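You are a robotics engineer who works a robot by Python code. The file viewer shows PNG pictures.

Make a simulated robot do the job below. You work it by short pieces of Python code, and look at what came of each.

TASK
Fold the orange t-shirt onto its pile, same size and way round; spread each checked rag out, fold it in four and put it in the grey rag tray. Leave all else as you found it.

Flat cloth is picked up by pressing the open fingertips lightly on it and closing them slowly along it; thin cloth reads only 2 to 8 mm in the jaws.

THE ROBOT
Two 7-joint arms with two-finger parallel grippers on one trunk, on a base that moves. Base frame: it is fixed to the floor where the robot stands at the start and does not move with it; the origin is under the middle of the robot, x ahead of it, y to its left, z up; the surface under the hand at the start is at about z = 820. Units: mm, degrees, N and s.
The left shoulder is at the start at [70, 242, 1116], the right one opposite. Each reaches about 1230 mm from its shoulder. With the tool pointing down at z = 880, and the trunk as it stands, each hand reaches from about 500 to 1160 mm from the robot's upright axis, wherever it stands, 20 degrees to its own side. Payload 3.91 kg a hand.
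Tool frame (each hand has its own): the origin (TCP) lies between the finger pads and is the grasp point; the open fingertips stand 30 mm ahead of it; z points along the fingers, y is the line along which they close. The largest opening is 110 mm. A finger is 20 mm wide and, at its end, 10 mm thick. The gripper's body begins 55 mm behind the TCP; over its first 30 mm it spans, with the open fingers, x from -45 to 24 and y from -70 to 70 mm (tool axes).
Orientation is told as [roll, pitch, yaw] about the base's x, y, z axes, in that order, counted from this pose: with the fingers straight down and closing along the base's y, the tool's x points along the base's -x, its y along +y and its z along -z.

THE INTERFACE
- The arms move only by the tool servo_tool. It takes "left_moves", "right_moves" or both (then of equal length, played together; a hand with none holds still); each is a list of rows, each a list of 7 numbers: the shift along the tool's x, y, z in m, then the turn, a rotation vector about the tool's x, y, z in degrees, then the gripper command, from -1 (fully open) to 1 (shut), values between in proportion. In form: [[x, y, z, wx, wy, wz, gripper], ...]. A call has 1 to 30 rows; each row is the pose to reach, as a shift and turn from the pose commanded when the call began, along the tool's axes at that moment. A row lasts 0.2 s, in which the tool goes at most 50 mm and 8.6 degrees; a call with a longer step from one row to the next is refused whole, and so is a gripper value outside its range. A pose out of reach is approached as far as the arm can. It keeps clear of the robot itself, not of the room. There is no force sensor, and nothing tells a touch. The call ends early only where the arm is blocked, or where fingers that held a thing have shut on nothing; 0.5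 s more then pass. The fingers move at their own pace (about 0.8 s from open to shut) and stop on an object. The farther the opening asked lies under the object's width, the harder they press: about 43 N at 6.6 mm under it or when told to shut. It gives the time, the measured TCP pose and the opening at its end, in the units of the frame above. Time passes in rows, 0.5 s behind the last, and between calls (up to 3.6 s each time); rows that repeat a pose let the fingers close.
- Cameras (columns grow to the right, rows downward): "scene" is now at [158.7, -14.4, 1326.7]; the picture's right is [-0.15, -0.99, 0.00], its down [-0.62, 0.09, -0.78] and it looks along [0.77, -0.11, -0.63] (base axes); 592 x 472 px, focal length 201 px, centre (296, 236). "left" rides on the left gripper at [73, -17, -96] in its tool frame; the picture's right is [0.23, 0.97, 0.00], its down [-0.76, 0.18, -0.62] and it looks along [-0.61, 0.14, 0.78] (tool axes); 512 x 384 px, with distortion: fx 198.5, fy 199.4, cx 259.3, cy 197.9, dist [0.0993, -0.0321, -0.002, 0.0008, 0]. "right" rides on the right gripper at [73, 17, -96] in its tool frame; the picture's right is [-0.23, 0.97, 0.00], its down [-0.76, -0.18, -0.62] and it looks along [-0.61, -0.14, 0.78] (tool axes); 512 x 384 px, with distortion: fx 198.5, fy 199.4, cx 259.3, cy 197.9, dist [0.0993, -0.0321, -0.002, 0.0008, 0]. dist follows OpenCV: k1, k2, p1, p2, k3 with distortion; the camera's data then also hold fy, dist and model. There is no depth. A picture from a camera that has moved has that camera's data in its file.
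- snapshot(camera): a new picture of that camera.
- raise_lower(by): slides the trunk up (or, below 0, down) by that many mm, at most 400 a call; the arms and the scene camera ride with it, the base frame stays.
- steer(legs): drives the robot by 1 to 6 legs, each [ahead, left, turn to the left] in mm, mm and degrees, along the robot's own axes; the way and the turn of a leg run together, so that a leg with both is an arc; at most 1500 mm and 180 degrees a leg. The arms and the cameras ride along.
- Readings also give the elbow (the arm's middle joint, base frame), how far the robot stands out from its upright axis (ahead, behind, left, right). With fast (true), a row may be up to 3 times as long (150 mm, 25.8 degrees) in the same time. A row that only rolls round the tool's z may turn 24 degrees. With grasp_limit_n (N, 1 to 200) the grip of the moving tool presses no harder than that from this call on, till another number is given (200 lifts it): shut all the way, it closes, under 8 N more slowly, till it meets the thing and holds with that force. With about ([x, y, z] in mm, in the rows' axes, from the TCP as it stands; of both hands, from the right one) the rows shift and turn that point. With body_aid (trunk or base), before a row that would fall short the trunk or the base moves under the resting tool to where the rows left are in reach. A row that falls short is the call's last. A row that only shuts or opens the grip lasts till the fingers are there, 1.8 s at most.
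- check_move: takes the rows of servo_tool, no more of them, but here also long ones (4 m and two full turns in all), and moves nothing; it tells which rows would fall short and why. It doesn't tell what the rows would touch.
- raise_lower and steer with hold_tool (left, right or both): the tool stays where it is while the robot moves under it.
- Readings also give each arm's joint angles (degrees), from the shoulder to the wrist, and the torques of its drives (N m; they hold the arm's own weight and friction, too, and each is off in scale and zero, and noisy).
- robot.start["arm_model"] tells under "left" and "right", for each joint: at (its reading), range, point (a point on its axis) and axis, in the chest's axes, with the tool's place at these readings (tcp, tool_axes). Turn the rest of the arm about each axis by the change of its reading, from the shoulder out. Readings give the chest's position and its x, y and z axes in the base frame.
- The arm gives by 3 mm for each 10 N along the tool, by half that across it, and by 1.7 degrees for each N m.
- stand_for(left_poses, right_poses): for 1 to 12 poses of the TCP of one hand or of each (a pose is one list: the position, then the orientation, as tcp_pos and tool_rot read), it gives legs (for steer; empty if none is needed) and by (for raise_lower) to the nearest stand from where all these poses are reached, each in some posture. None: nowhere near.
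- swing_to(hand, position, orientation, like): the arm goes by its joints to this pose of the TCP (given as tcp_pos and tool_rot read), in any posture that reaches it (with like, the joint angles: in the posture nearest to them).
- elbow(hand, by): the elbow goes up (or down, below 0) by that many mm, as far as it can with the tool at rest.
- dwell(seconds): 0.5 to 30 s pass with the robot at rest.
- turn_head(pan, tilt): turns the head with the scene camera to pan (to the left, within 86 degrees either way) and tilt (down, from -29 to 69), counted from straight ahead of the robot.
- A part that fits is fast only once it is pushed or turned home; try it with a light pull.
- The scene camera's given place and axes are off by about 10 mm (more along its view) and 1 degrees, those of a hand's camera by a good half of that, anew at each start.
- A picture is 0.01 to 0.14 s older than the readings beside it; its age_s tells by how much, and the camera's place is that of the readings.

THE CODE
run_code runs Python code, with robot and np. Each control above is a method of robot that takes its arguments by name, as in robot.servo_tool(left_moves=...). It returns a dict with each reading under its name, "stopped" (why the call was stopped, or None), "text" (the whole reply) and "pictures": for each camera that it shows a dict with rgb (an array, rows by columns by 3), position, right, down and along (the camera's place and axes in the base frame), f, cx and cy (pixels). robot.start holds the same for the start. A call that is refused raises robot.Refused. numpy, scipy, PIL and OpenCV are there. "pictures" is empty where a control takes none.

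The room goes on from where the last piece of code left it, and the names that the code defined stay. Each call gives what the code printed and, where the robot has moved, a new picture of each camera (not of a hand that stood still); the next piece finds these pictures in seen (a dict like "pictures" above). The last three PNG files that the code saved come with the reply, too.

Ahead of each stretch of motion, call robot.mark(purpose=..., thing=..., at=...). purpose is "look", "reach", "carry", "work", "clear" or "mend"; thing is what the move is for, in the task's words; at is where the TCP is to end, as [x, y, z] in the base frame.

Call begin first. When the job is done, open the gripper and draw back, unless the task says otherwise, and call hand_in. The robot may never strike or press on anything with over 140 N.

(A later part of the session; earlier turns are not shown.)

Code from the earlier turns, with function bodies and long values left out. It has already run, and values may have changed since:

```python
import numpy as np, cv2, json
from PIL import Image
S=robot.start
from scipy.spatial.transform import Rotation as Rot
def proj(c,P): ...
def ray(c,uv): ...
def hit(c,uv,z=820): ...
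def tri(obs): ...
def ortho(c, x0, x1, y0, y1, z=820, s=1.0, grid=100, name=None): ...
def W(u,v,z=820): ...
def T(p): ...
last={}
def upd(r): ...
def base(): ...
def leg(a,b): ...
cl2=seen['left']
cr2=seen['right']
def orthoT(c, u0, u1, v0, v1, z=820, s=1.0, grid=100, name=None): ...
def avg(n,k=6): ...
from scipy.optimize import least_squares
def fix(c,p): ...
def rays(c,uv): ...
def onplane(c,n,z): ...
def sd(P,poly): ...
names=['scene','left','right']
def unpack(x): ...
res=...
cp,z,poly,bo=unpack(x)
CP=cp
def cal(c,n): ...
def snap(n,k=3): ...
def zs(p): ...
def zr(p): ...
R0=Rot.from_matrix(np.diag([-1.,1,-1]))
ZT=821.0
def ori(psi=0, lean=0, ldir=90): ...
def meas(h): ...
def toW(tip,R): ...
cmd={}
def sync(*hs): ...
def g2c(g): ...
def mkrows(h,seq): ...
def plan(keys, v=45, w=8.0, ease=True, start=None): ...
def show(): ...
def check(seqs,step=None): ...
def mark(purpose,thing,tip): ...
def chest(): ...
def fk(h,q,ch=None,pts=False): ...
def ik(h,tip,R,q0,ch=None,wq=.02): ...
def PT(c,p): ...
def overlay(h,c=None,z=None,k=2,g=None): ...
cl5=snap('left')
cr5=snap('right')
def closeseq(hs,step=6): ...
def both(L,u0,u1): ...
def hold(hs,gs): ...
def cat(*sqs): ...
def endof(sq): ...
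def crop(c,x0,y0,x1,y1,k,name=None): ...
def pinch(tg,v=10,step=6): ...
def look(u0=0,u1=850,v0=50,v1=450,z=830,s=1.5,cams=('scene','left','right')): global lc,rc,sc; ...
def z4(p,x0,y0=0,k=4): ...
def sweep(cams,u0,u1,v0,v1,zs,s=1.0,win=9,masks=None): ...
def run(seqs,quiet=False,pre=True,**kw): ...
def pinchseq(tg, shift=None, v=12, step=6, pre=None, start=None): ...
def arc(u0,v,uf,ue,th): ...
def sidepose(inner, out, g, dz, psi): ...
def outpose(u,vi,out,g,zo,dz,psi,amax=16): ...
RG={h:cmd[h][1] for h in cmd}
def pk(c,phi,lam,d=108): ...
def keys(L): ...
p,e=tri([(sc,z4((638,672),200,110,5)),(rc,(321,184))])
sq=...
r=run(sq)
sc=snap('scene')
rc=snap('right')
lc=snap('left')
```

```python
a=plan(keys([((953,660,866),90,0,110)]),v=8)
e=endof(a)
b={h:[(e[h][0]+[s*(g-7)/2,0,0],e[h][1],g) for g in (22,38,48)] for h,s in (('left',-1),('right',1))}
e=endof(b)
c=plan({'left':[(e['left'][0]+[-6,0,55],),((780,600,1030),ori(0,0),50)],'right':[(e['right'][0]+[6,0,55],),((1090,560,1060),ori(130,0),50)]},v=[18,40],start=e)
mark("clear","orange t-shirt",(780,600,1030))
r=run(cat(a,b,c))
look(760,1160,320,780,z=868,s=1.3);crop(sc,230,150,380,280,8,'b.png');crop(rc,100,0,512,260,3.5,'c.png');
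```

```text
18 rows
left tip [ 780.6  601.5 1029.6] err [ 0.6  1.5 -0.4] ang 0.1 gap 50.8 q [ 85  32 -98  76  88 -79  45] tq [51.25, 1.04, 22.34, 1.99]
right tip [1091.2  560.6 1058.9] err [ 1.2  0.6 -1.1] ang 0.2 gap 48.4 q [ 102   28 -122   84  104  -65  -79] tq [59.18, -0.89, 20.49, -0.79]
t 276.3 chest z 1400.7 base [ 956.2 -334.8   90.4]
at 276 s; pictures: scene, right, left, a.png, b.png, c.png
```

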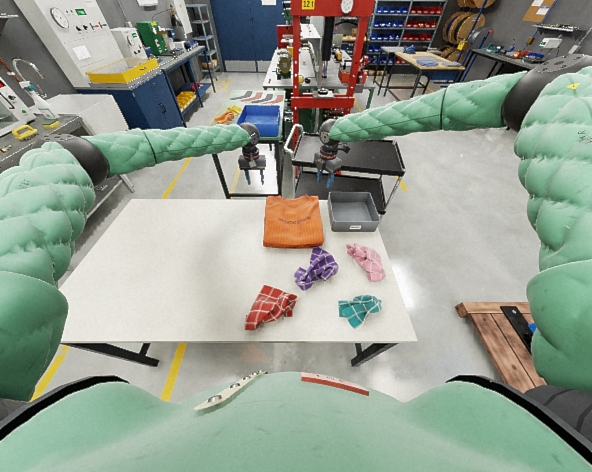

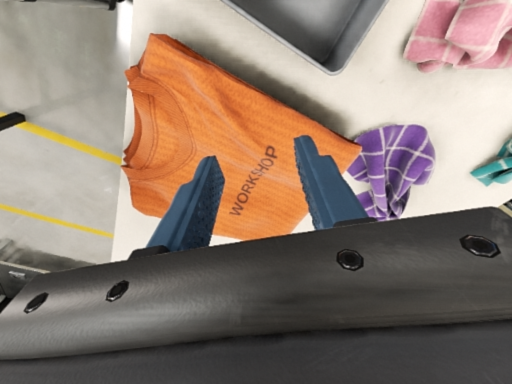

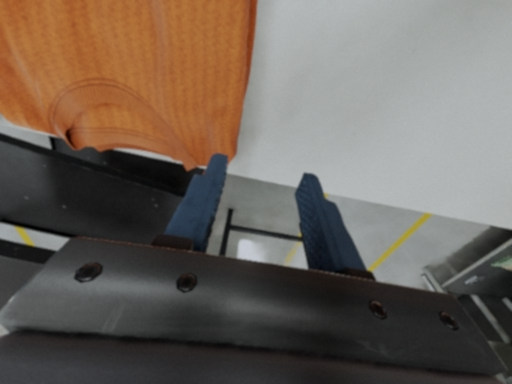

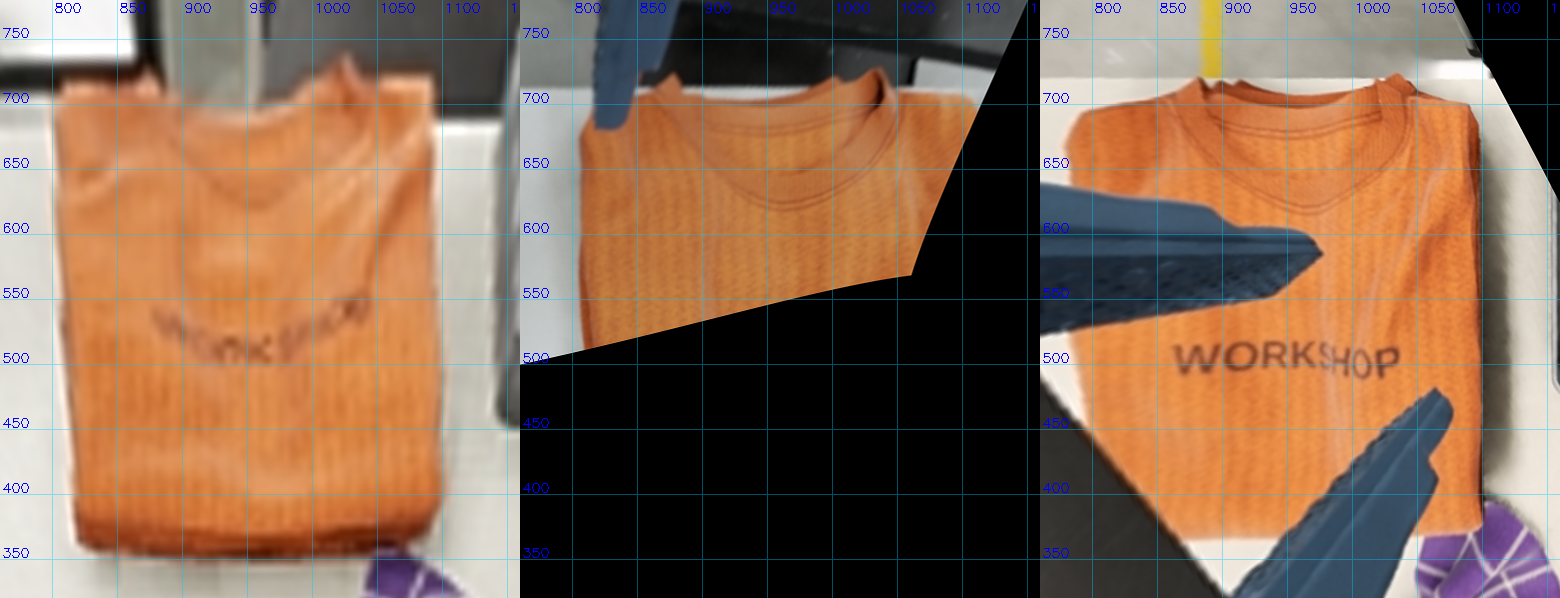

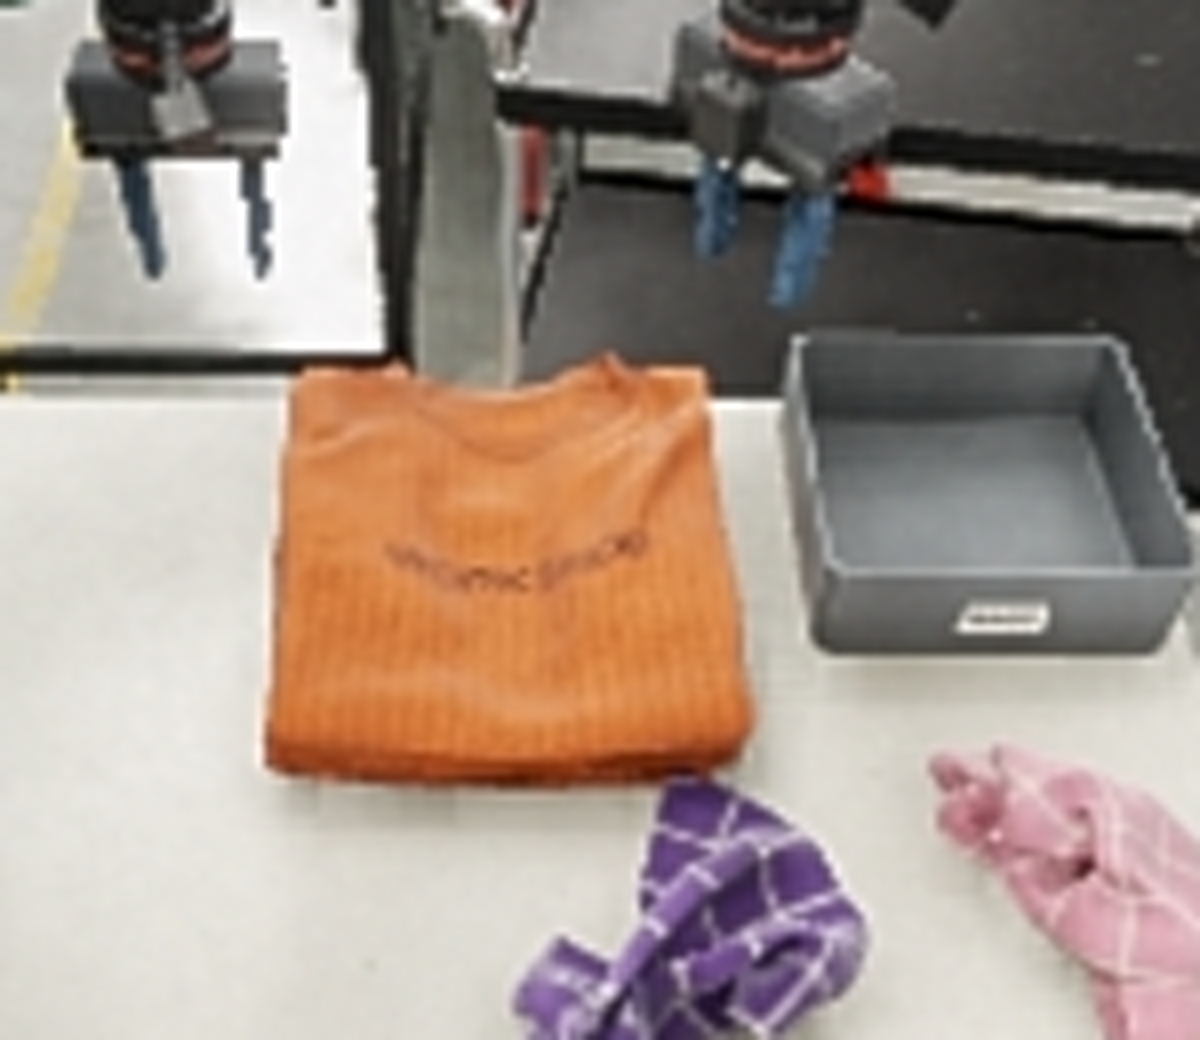

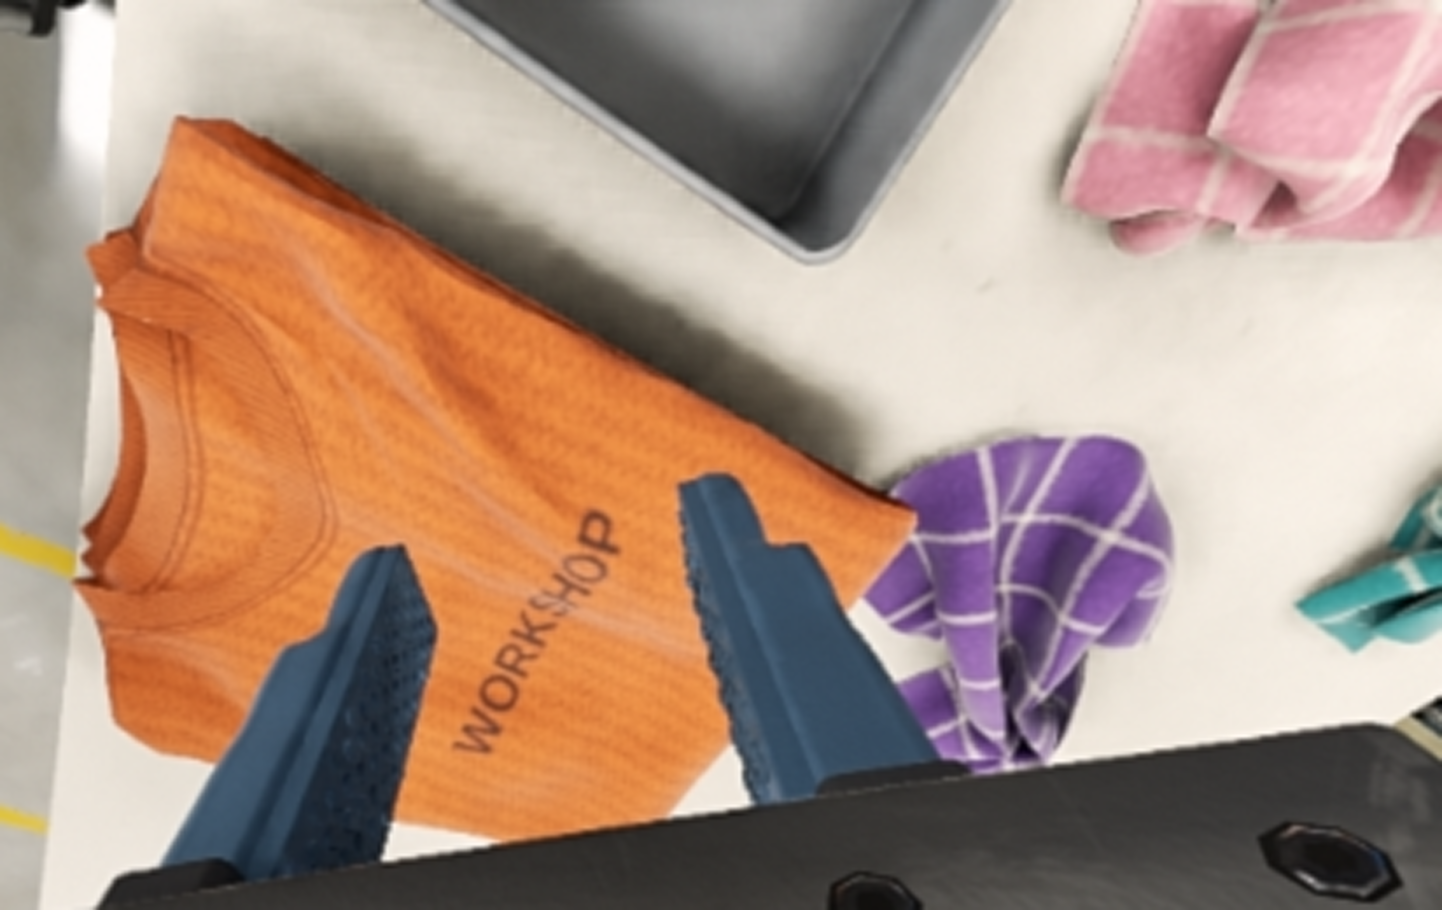

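```python
for n,a,b in [('W',(392,555),(470,752)),('K',(510,583),(522,640)),('P',(645,545),(608,513)),('neck',(500,460),(337,522)),('cornerFR',(706,370),(180,118)),('cornerNR',(752,715),(915,515))]:
    p,e=tri([(sc,z4(a,230,150,8)),(rc,z4(b,100,0,3.5))]);print(n,T(p),np.array(e))
crop(sc,235,235,395,340,9,'b.png');
```

```text
W [884.3 509.  890.5] [0.3 0.3]
K [955.5 509.1 868.3] [1.8 1.8]
P [1043.6  512.3  895.9] [4. 4.]
neck [957.1 621.8 858.6] [10.8 10.8]
cornerFR [1091.9  692.6  887.7] [1.9 1.9]
cornerNR [1099.5  388.6  885.3] [2.8 2.8]
at 276 s; pictures: b.png
```

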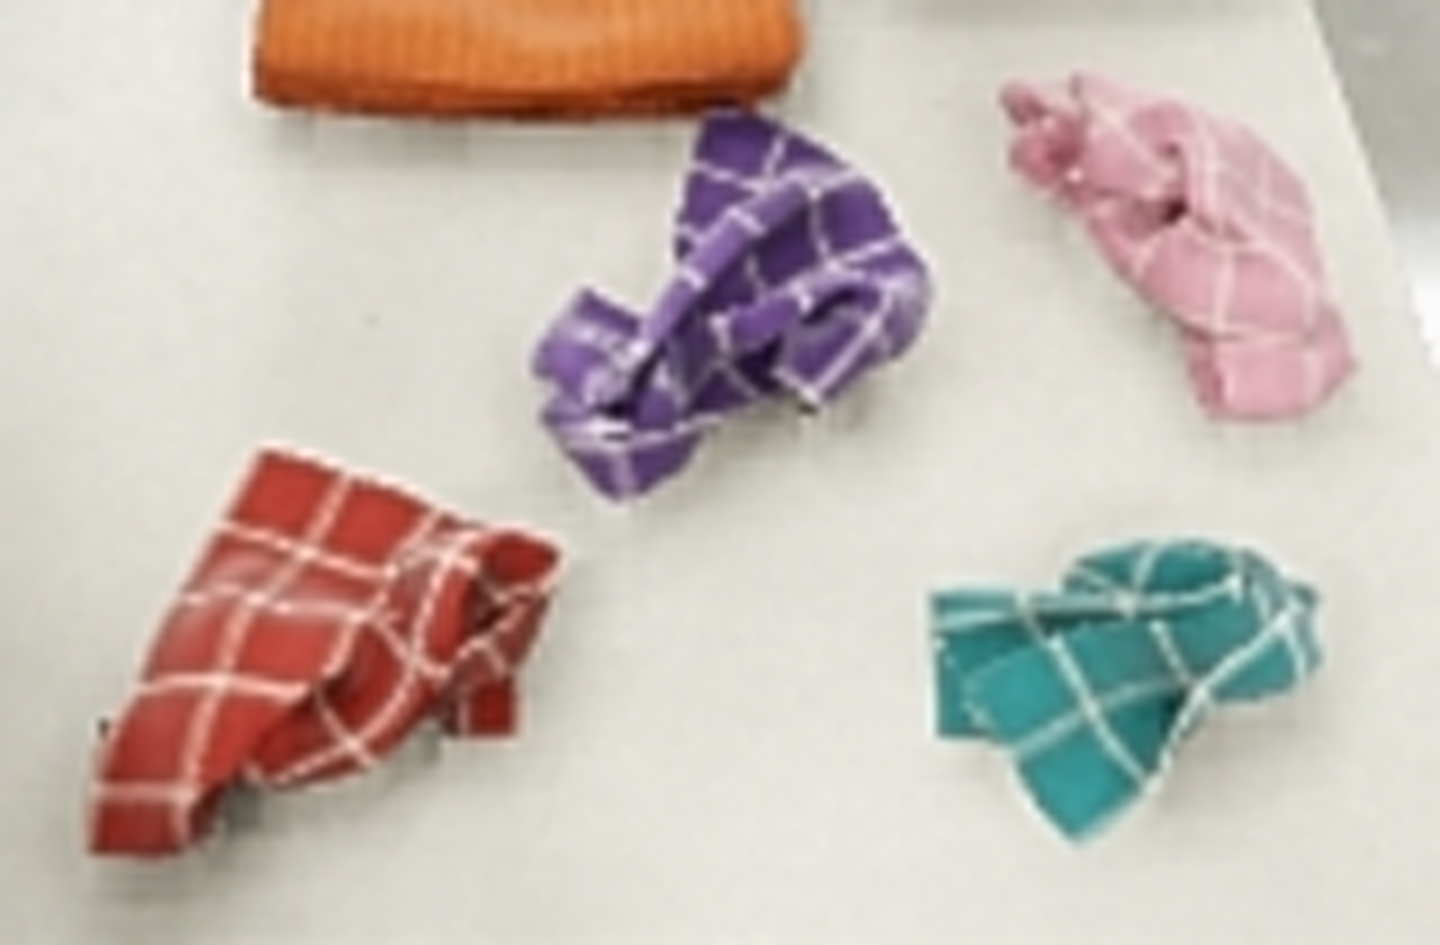

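```python
mark("reach","red checked rag",(835,180,ZT))
r=upd(robot.steer(legs=[leg(base(),(720,-380,90))]));print(r['stopped']);sync()
r=run(plan({'left':[((690,230,ZT+170),ori(-70),30)],'right':[((905,130,ZT+150),ori(90),30)]}))
lc=snap('left');rc=snap('right');sc=snap('scene')
crop(rc,80,0,440,260,4,'b.png');crop(lc,100,80,340,260,5,'c.png');crop(sc,280,235,440,340,8,'a.png');
```

```text
None
10 rows
left tip [689.7 229.9 990.8] err [-0.3 -0.1 -0.2] ang 0.3 gap 29.6 q [  84   34 -105  118   76  -76   17] tq [40.98, 0.62, 22.05, 5.22]
right tip [905.1 130.9 970.2] err [ 0.1  0.9 -0.8] ang 0.4 gap 30.4 q [  95   49 -124  134   69  -66   -2] tq [39.29, 0.28, 17.03, 9.16]
t 282.1 chest z 1400.3 base [ 725.1 -380.3   90.2]
at 282 s; pictures: scene, right, left, b.png, c.png, a.png
```

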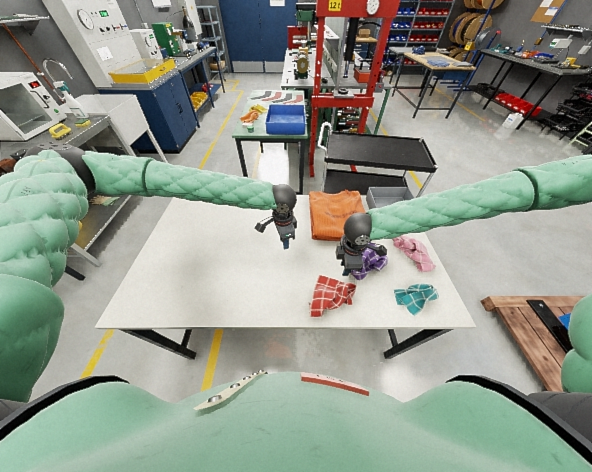

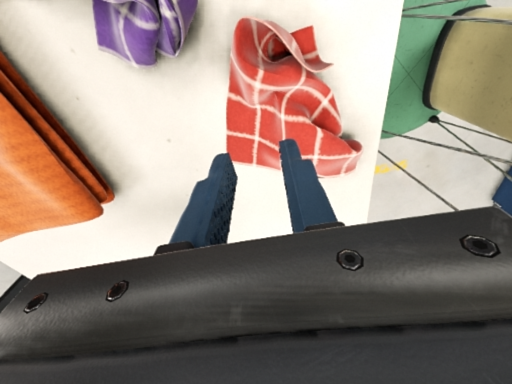

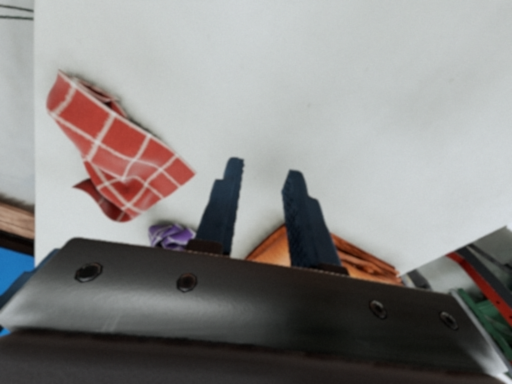

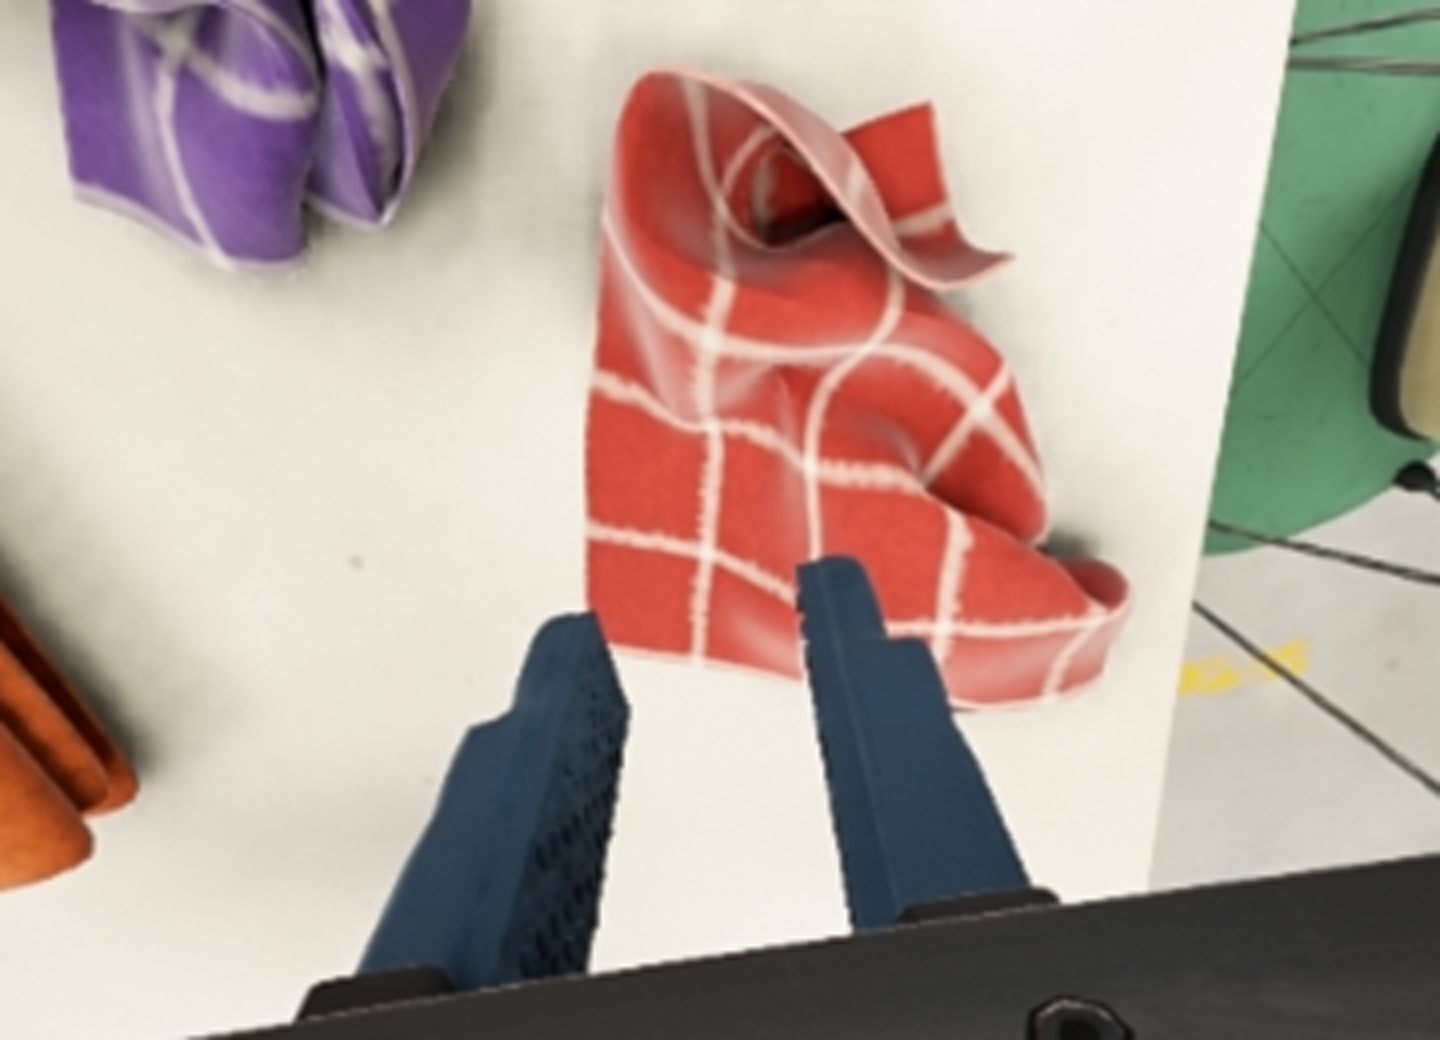

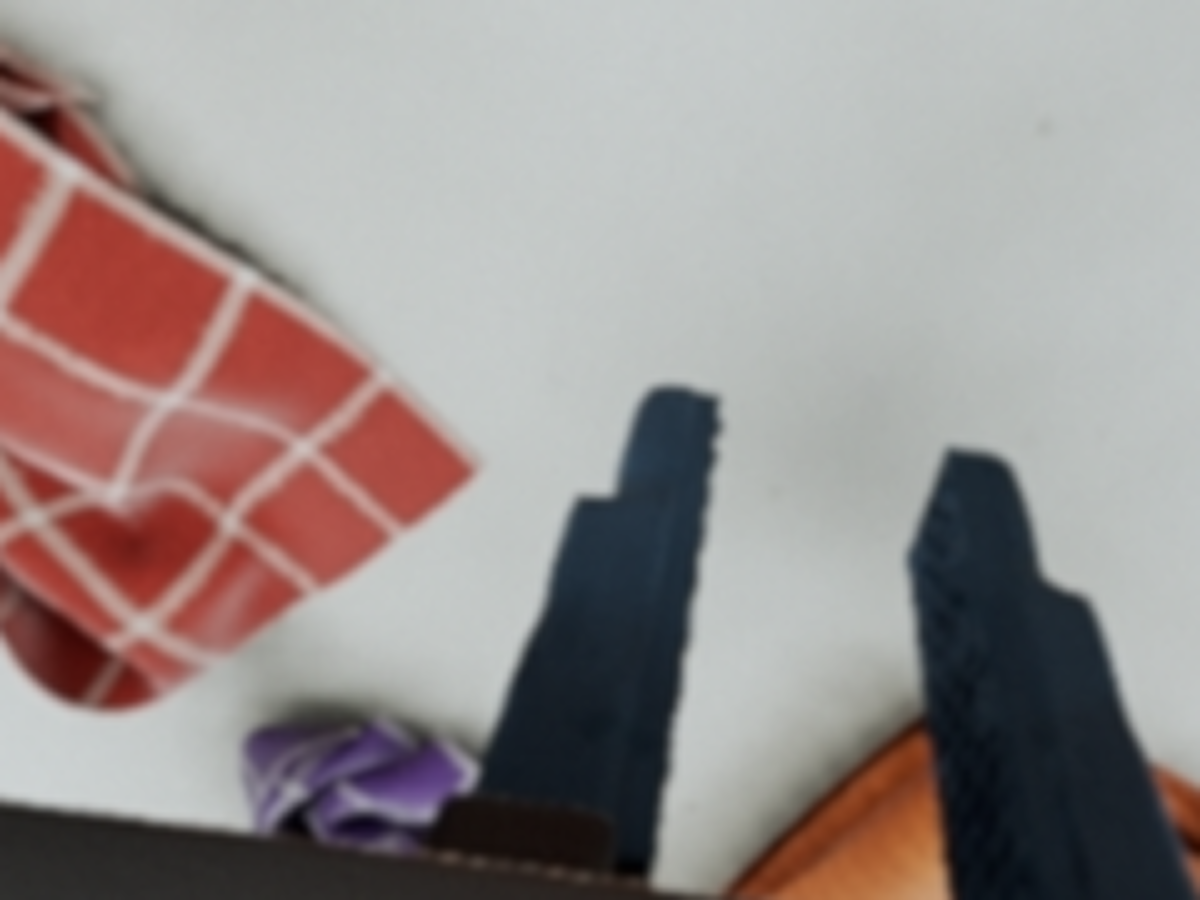

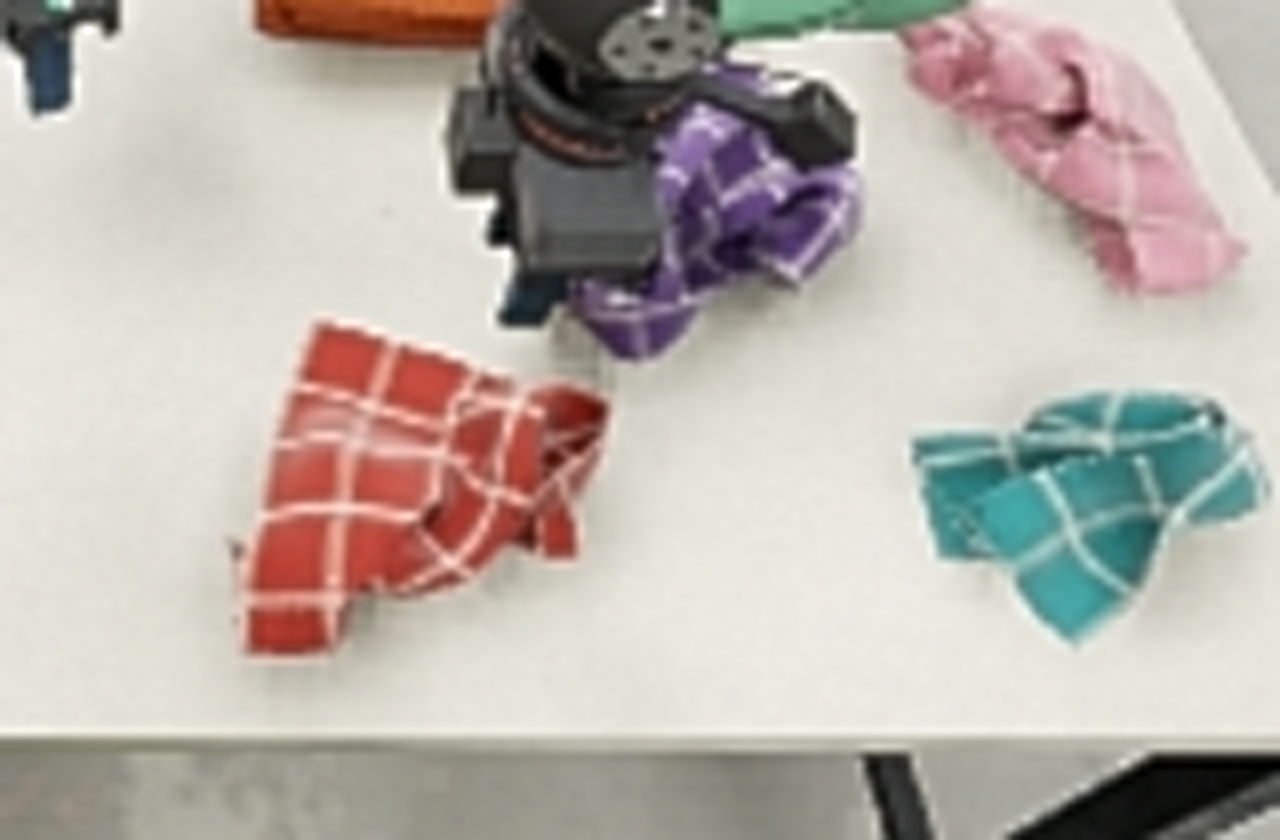

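```python
def gridcrop(c,x0,y0,x1,y1,k,name=None,step=20):
    im=crop(c,x0,y0,x1,y1,k).copy()
    for x in range(-(-x0//step)*step,x1,step):
        X=int((x-x0+.5)*k);cv2.line(im,(X,0),(X,8),(0,0,255),1);cv2.putText(im,str(x),(X-12,20),0,.42,(0,0,255),1)
    for y in range(-(-y0//step)*step,y1,step):
        Y=int((y-y0+.5)*k);cv2.line(im,(0,Y),(8,Y),(0,0,255),1);cv2.putText(im,str(y),(10,Y+4),0,.42,(0,0,255),1)
    if name: Image.fromarray(im).save(name)
    return im
gridcrop(lc,30,50,220,240,6,'c.png')
def T3(*obs):
    p,e=tri(obs);return T(p),np.round(e,1)
print('A',T3((lc,z4((482,465),100,80,5)),(sc,z4((318,322),280,235,8))))
print('B?',T3((lc,(74,187)),(rc,z4((1012,257),80))))
print('C?',T3((lc,(74,187)),(rc,z4((932,103),80))),T(hit(rc,z4((932,103),80),822)))
print([T(hit(rc,z4((1012,257),80),z)) for z in (822,840,860)])
```

```text
A (array([838.7, 195.1, 817.2]), array([0.1, 0.1]))
B? (array([931.2,  54.5, 861.2]), array([3., 3.]))
C? (array([958.1,  55.3, 838.5]), array([9., 9.])) [959.8  61.1 822. ]
[array([923.7,  41.1, 822. ]), array([926.8,  45.9, 840. ]), array([930.3,  51.2, 860. ])]
at 282 s; pictures: c.png
```

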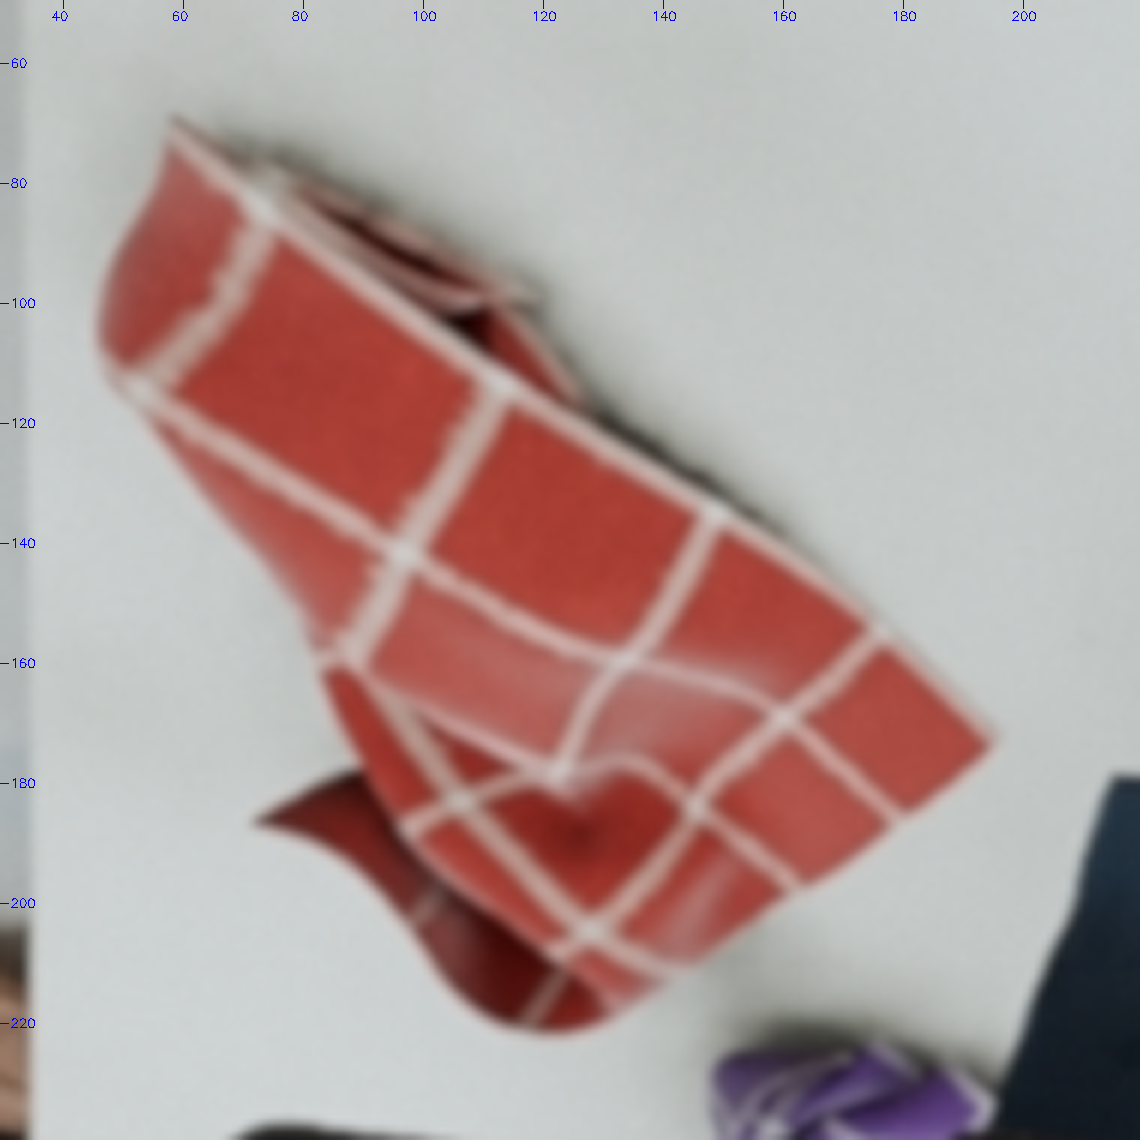

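```python
rc0,lc0,sc0=rc,lc,sc
r=run(plan({'right':[((938,66,895),ori(-25),34)],'left':[((720,230,ZT+130),ori(-95),30)]}))
rc=snap('right');lc=snap('left');Image.fromarray(overlay('right',rc,k=3,z=848)[:850]).save('b.png');gridcrop(lc,60,80,300,260,5,'c.png');
```

```text
16 rows
left tip [719.7 229.8 950.6] err [-0.3 -0.2 -0.4] ang 0.3 gap 29.6 q [  83   30 -108  115   74  -74   -6] tq [41.86, 0.51, 21.61, 4.94]
right tip [938.4  66.6 894.2] err [ 0.4  0.6 -0.8] ang 0.4 gap 34.4 q [  74   57 -114  136   55  -71  111] tq [33.3, 6.8, 15.37, 12.39]
t 285.9 chest z 1400.7 base [ 725.1 -380.2   90.2]
at 286 s; pictures: scene, right, left, b.png, c.png
```

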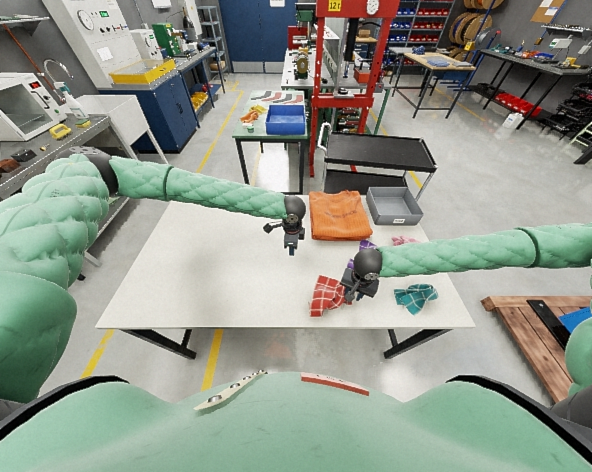

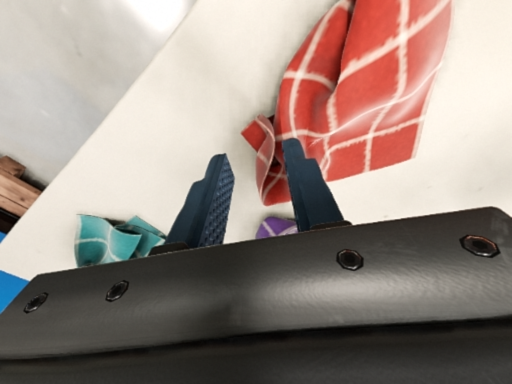

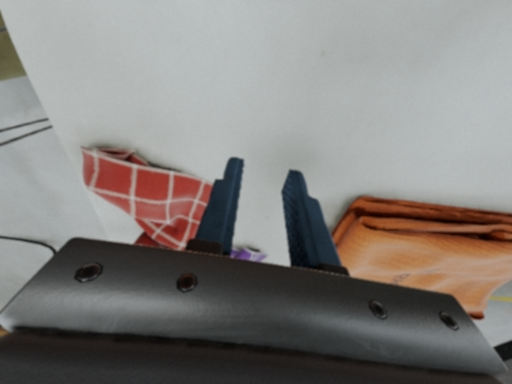

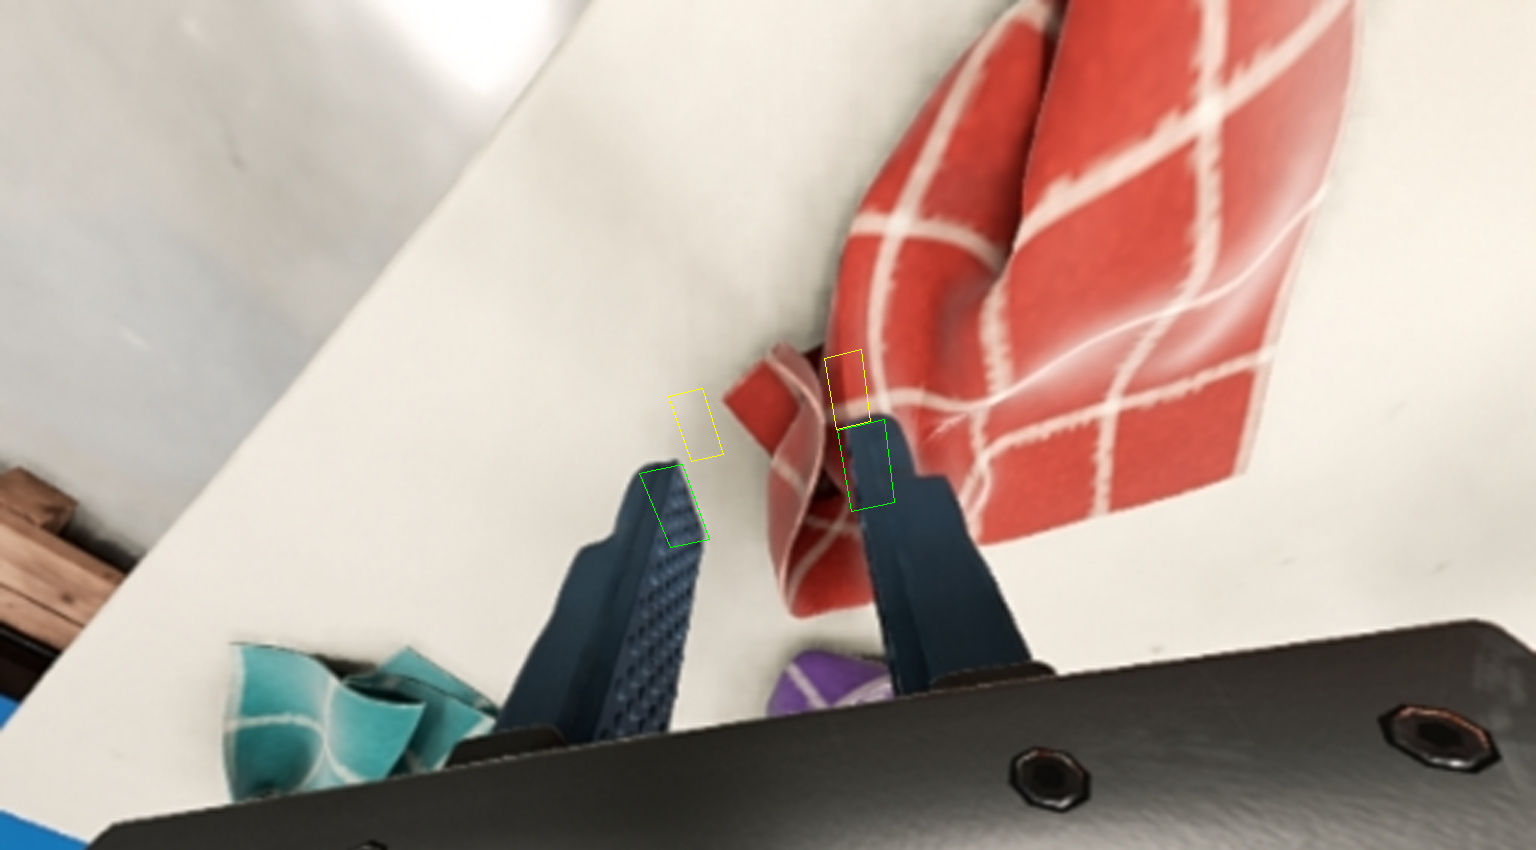

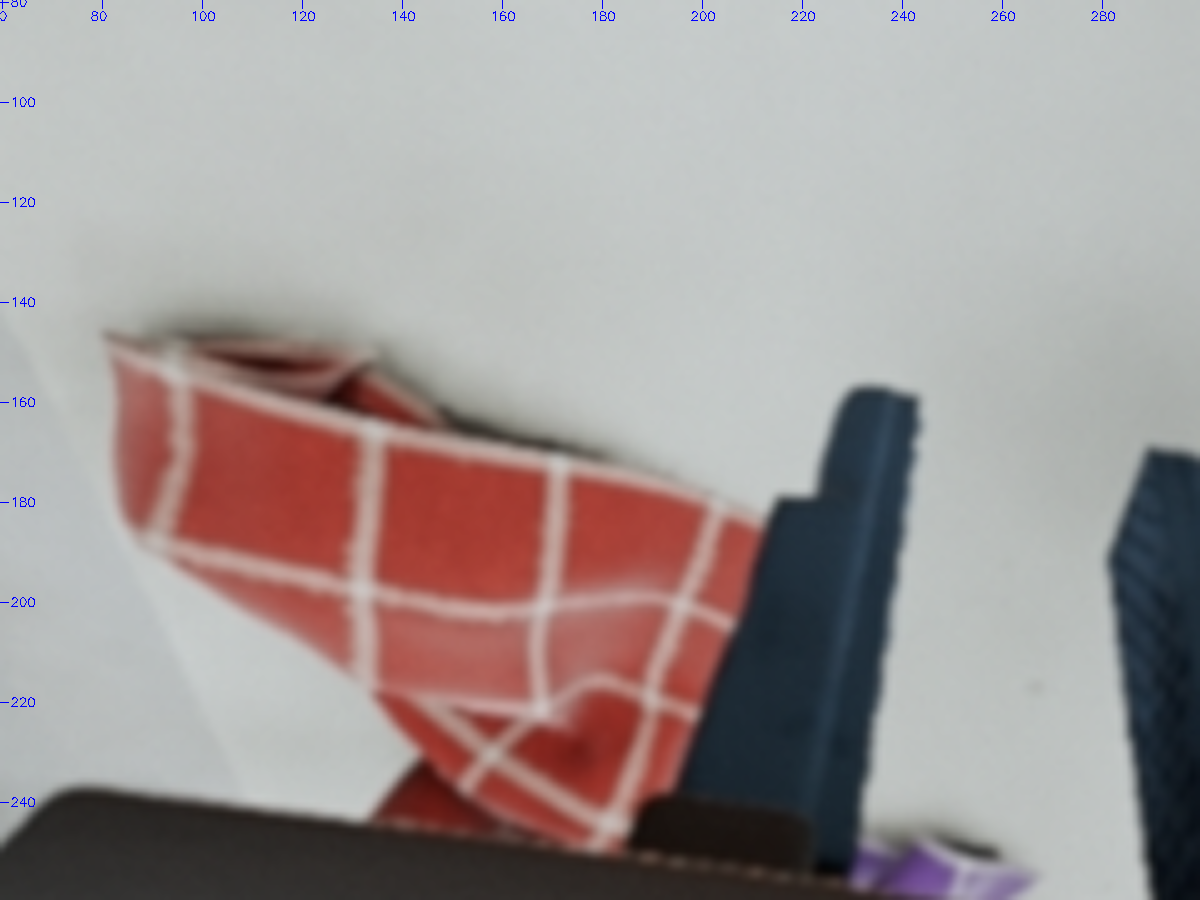

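```python
print('B',T3((rc0,z4((1012,257),80)),(rc,z4((782,345),0,0,3)),(lc0,(72.5,186.5))))
print('C',T3((rc0,z4((932,103),80)),(rc,z4((723,400),0,0,3))))
print('bulge x',T3((rc0,z4((985,412),80)),(rc,z4((890,230),0,0,3))))
print('bulge y',T3((rc0,z4((870,348),80)),(rc,z4((880,400),0,0,3))))
print('edge1',T3((rc0,z4((900,262),80)),(rc,z4((820,420),0,0,3))))
gridcrop(rc,220,90,320,220,8,'b.png',10);
```

```text
B (array([928. ,  53.3, 860.9]), array([3.1, 4.8, 3.7]))
C (array([958. ,  61.9, 819.1]), array([2.2, 2.2]))
bulge x (array([890.6,  52.4, 838.3]), array([1., 1.]))
bulge y (array([914.7,  84.1, 843.9]), array([2., 2.]))
edge1 (array([931.5,  76.3, 847.9]), array([2.8, 2.8]))
at 286 s; pictures: b.png
```

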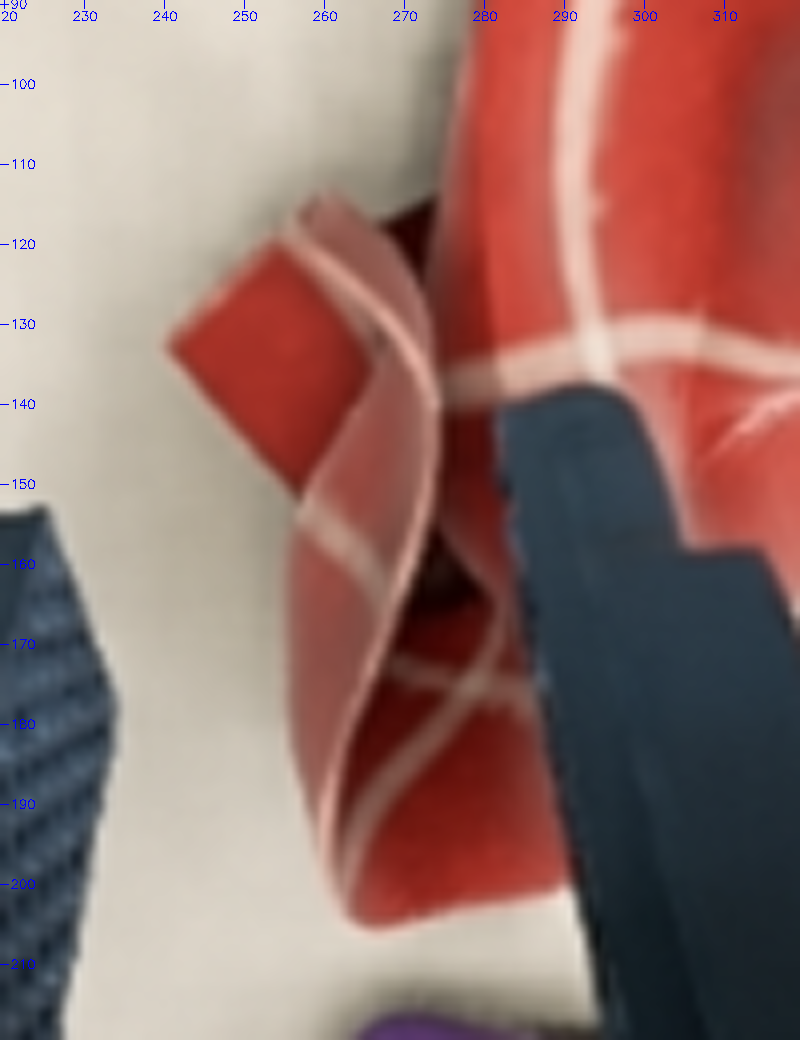

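```python
def tile(L): return np.hstack([gridcrop(c,x-22,y-18,x+22,y+42,6,None,10) for c,x,y in L])
Image.fromarray(np.vstack([tile([(cr2,168,168),(cr2,355,128),(cr5,203,160),(cr5,310,135),(rc0,222,155),(rc0,286,141)]),tile([(cl2,173,146),(cl2,347,185),(cl5,213,155),(cl5,313,177),(lc0,236,160),(lc0,294,172)])])).save('a.png')
```

```text
at 286 s; pictures: a.png
```

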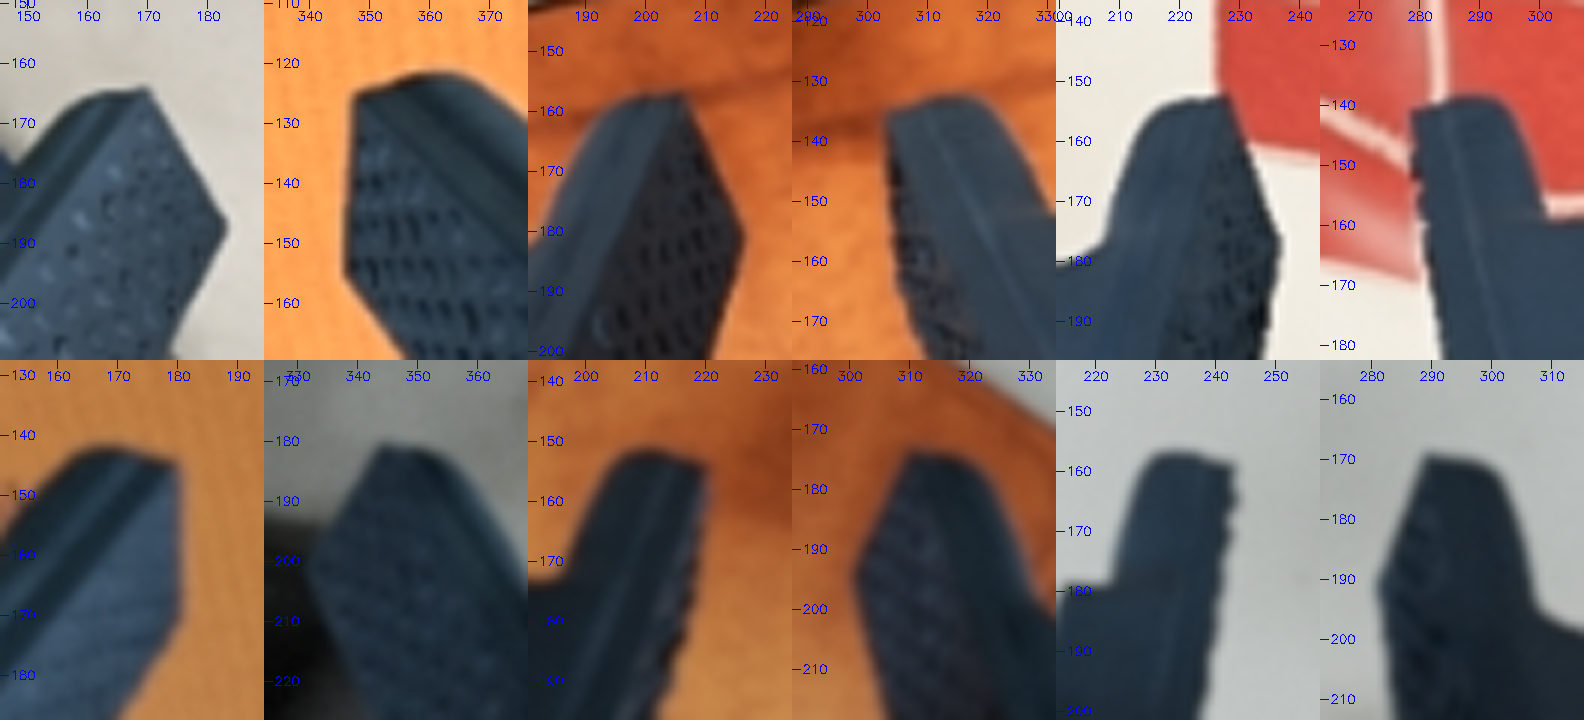

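```python
FT={'right':[(110,-1,1,170,164),(110,-1,-1,183.5,187.5),(110,1,1,347.3,125),(110,1,-1,345.5,155.5),(60,-1,1,206.3,156.8),(60,-1,-1,216.5,181),(60,1,1,303,135.7),(30.2,-1,1,228,152.5),(30.2,-1,-1,237,177),(30.2,1,1,278.5,140.7)],
'left':[(110,-1,1,180.3,144.3),(110,-1,-1,181,170.5),(110,1,1,343.7,180.5),(110,1,-1,331,201),(60,-1,1,220.3,154),(60,1,1,309.7,173.7),(60,1,-1,300.5,195),(29.8,-1,1,243.5,159),(29.8,1,1,289,169.3),(29.8,1,-1,281,191)]}
def toolcam(h):
    c=dict(S['pictures'][h]);R=(Rot.from_euler('xyz',S[h+'_tool_rot'],degrees=True)*R0).inv()
    c['position']=R.apply(c['position']-np.array(S[h+'_tcp_pos']))
    for k in ('right','down','along'): c[k]=R.apply(c[k])
    return c
TC={h:toolcam(h) for h in FT};print({h:(TC[h]['position'],TC[h]['along']*100) for h in TC})
xs=np.r_[np.concatenate([CP[n] for n in names]),z,poly.ravel(),bo.ravel()] if False else None
x0=np.r_[np.concatenate([CP[n] for n in names]),822.,poly.ravel(),bo.ravel(),10,30]
def fres(cp,hw,tz):
    out=[]
    for h in FT:
        A=np.array(FT[h],float);P=np.c_[A[:,2]*hw,A[:,1]*A[:,0]/2,np.full(len(A),tz)]
        out.append((proj(fix(TC[h],cp[h]),P)-A[:,3:]).ravel())
    return np.concatenate(out)
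def res2(x):
    cp,z,poly,bo=unpack(x[:-2])
    r=res(x[:-2]);n=len(r)
    return np.r_[r,fres(cp,x[-2],x[-1])/.35,(x[-2]-10)/1,(x[-1]-30)/1,(z-822)/1.]
s=least_squares(res2,x0,loss='soft_l1');cp2,z2,_,_=unpack(s.x[:-2])
np.set_printoptions(precision=2);print(cp2,z2,s.x[-2:],np.std(fres(cp2,*s.x[-2:])),np.std(res(s.x[:-2])));np.set_printoptions(precision=1)
```

```text
{'right': (array([ 71.4,  16.6, -96. ]), array([-60.6, -14.1,  78.3])), 'left': (array([ 74.4, -16. , -95. ]), array([-60.7,  14.2,  78.2]))}
{'scene': array([ 8.35,  3.36, -9.42,  0.28,  0.41, -0.35]), 'left': array([-2.84, -1.1 ,  6.09,  0.41, -0.46, -0.6 ]), 'right': array([ 1.8 ,  4.27, 14.33, -0.01,  0.18, -0.25])} 821.0478801522312 [ 9.38 27.9 ] 0.5660188254724224 0.1929636286400122
at 286 s; pictures: none, as the robot has not moved
```

```python
def recal(c,n):
    R=np.stack([c['right'],c['down'],c['along']],1)@Rot.from_rotvec(np.radians(CPold[n][3:])).as_matrix().T
    d=dict(c);d['position']=c['position']-R@CPold[n][:3];d['right'],d['down'],d['along']=R.T
    return fix(d,CP[n])
CPold=CP;CP=cp2
rc0,lc0,sc0,rc,lc=recal(rc0,'right'),recal(lc0,'left'),recal(sc0,'scene'),recal(rc,'right'),recal(lc,'left')
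print('B',T3((rc0,z4((1012,257),80)),(rc,(255,118)),(lc0,(72.5,186.5))),T3((rc0,z4((1012,257),80)),(rc,(260,113)),(lc0,(72.5,186.5))))
print('C',T3((rc0,z4((932,103),80)),(rc,(240.3,132.8))))
print('A',T3((lc0,z4((482,465),100,80,5)),(sc0,z4((318,322),280,235,8)),(rc,z4((1245,475),0,0,3))))
for h in ('left','right'):
    c=robot.snapshot(camera=h)['pictures'][h];t,R=meas(h);print(h,R.inv().apply(T(c['position'])-t)+[0,0,30])
```

```text
B (array([929.8,  54.5, 860.6]), array([1.6, 1.9, 2.4])) (array([927.8,  54.5, 860.6]), array([0.7, 3.3, 3.3]))
C (array([957.4,  63.4, 821.9]), array([0.2, 0.2]))
A (array([837.2, 194.3, 820.1]), array([1.1, 2.3, 1.6]))
left [ 74.3 -15.9 -95.1]
right [ 73.   15.7 -95.9]
at 286 s; pictures: none, as the robot has not moved
```

```python
a=plan({'right':[((932,63,875),ori(-10),28),((932,63,846),)]},v=[14,12])
e=a['right'][-1];a['right']+=[(e[0],e[1],g) for g in (16,0,0)]
r=run(a)
print(last['right_finger_gap'])
crop(snap('right'),150,60,380,240,5,'b.png');
```

```text
9 rows
left tip [719.9 229.7 950.7] err [-0.1 -0.3 -0.3] ang 0.3 gap 29.6 q [  83   30 -108  115   74  -74   -6] tq [41.81, 1.13, 21.57, 6.13]
right tip [932.2  63.7 845.4] err [ 0.2  0.7 -0.6] ang 0.3 gap 2.0 q [  72   54 -118  132   51  -68   98] tq [33.11, 7.75, 15.36, 13.18]
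t 288.3 chest z 1401.3 base [ 725.1 -380.2   90.2]
2.0
at 288 s; pictures: scene, right, b.png
```

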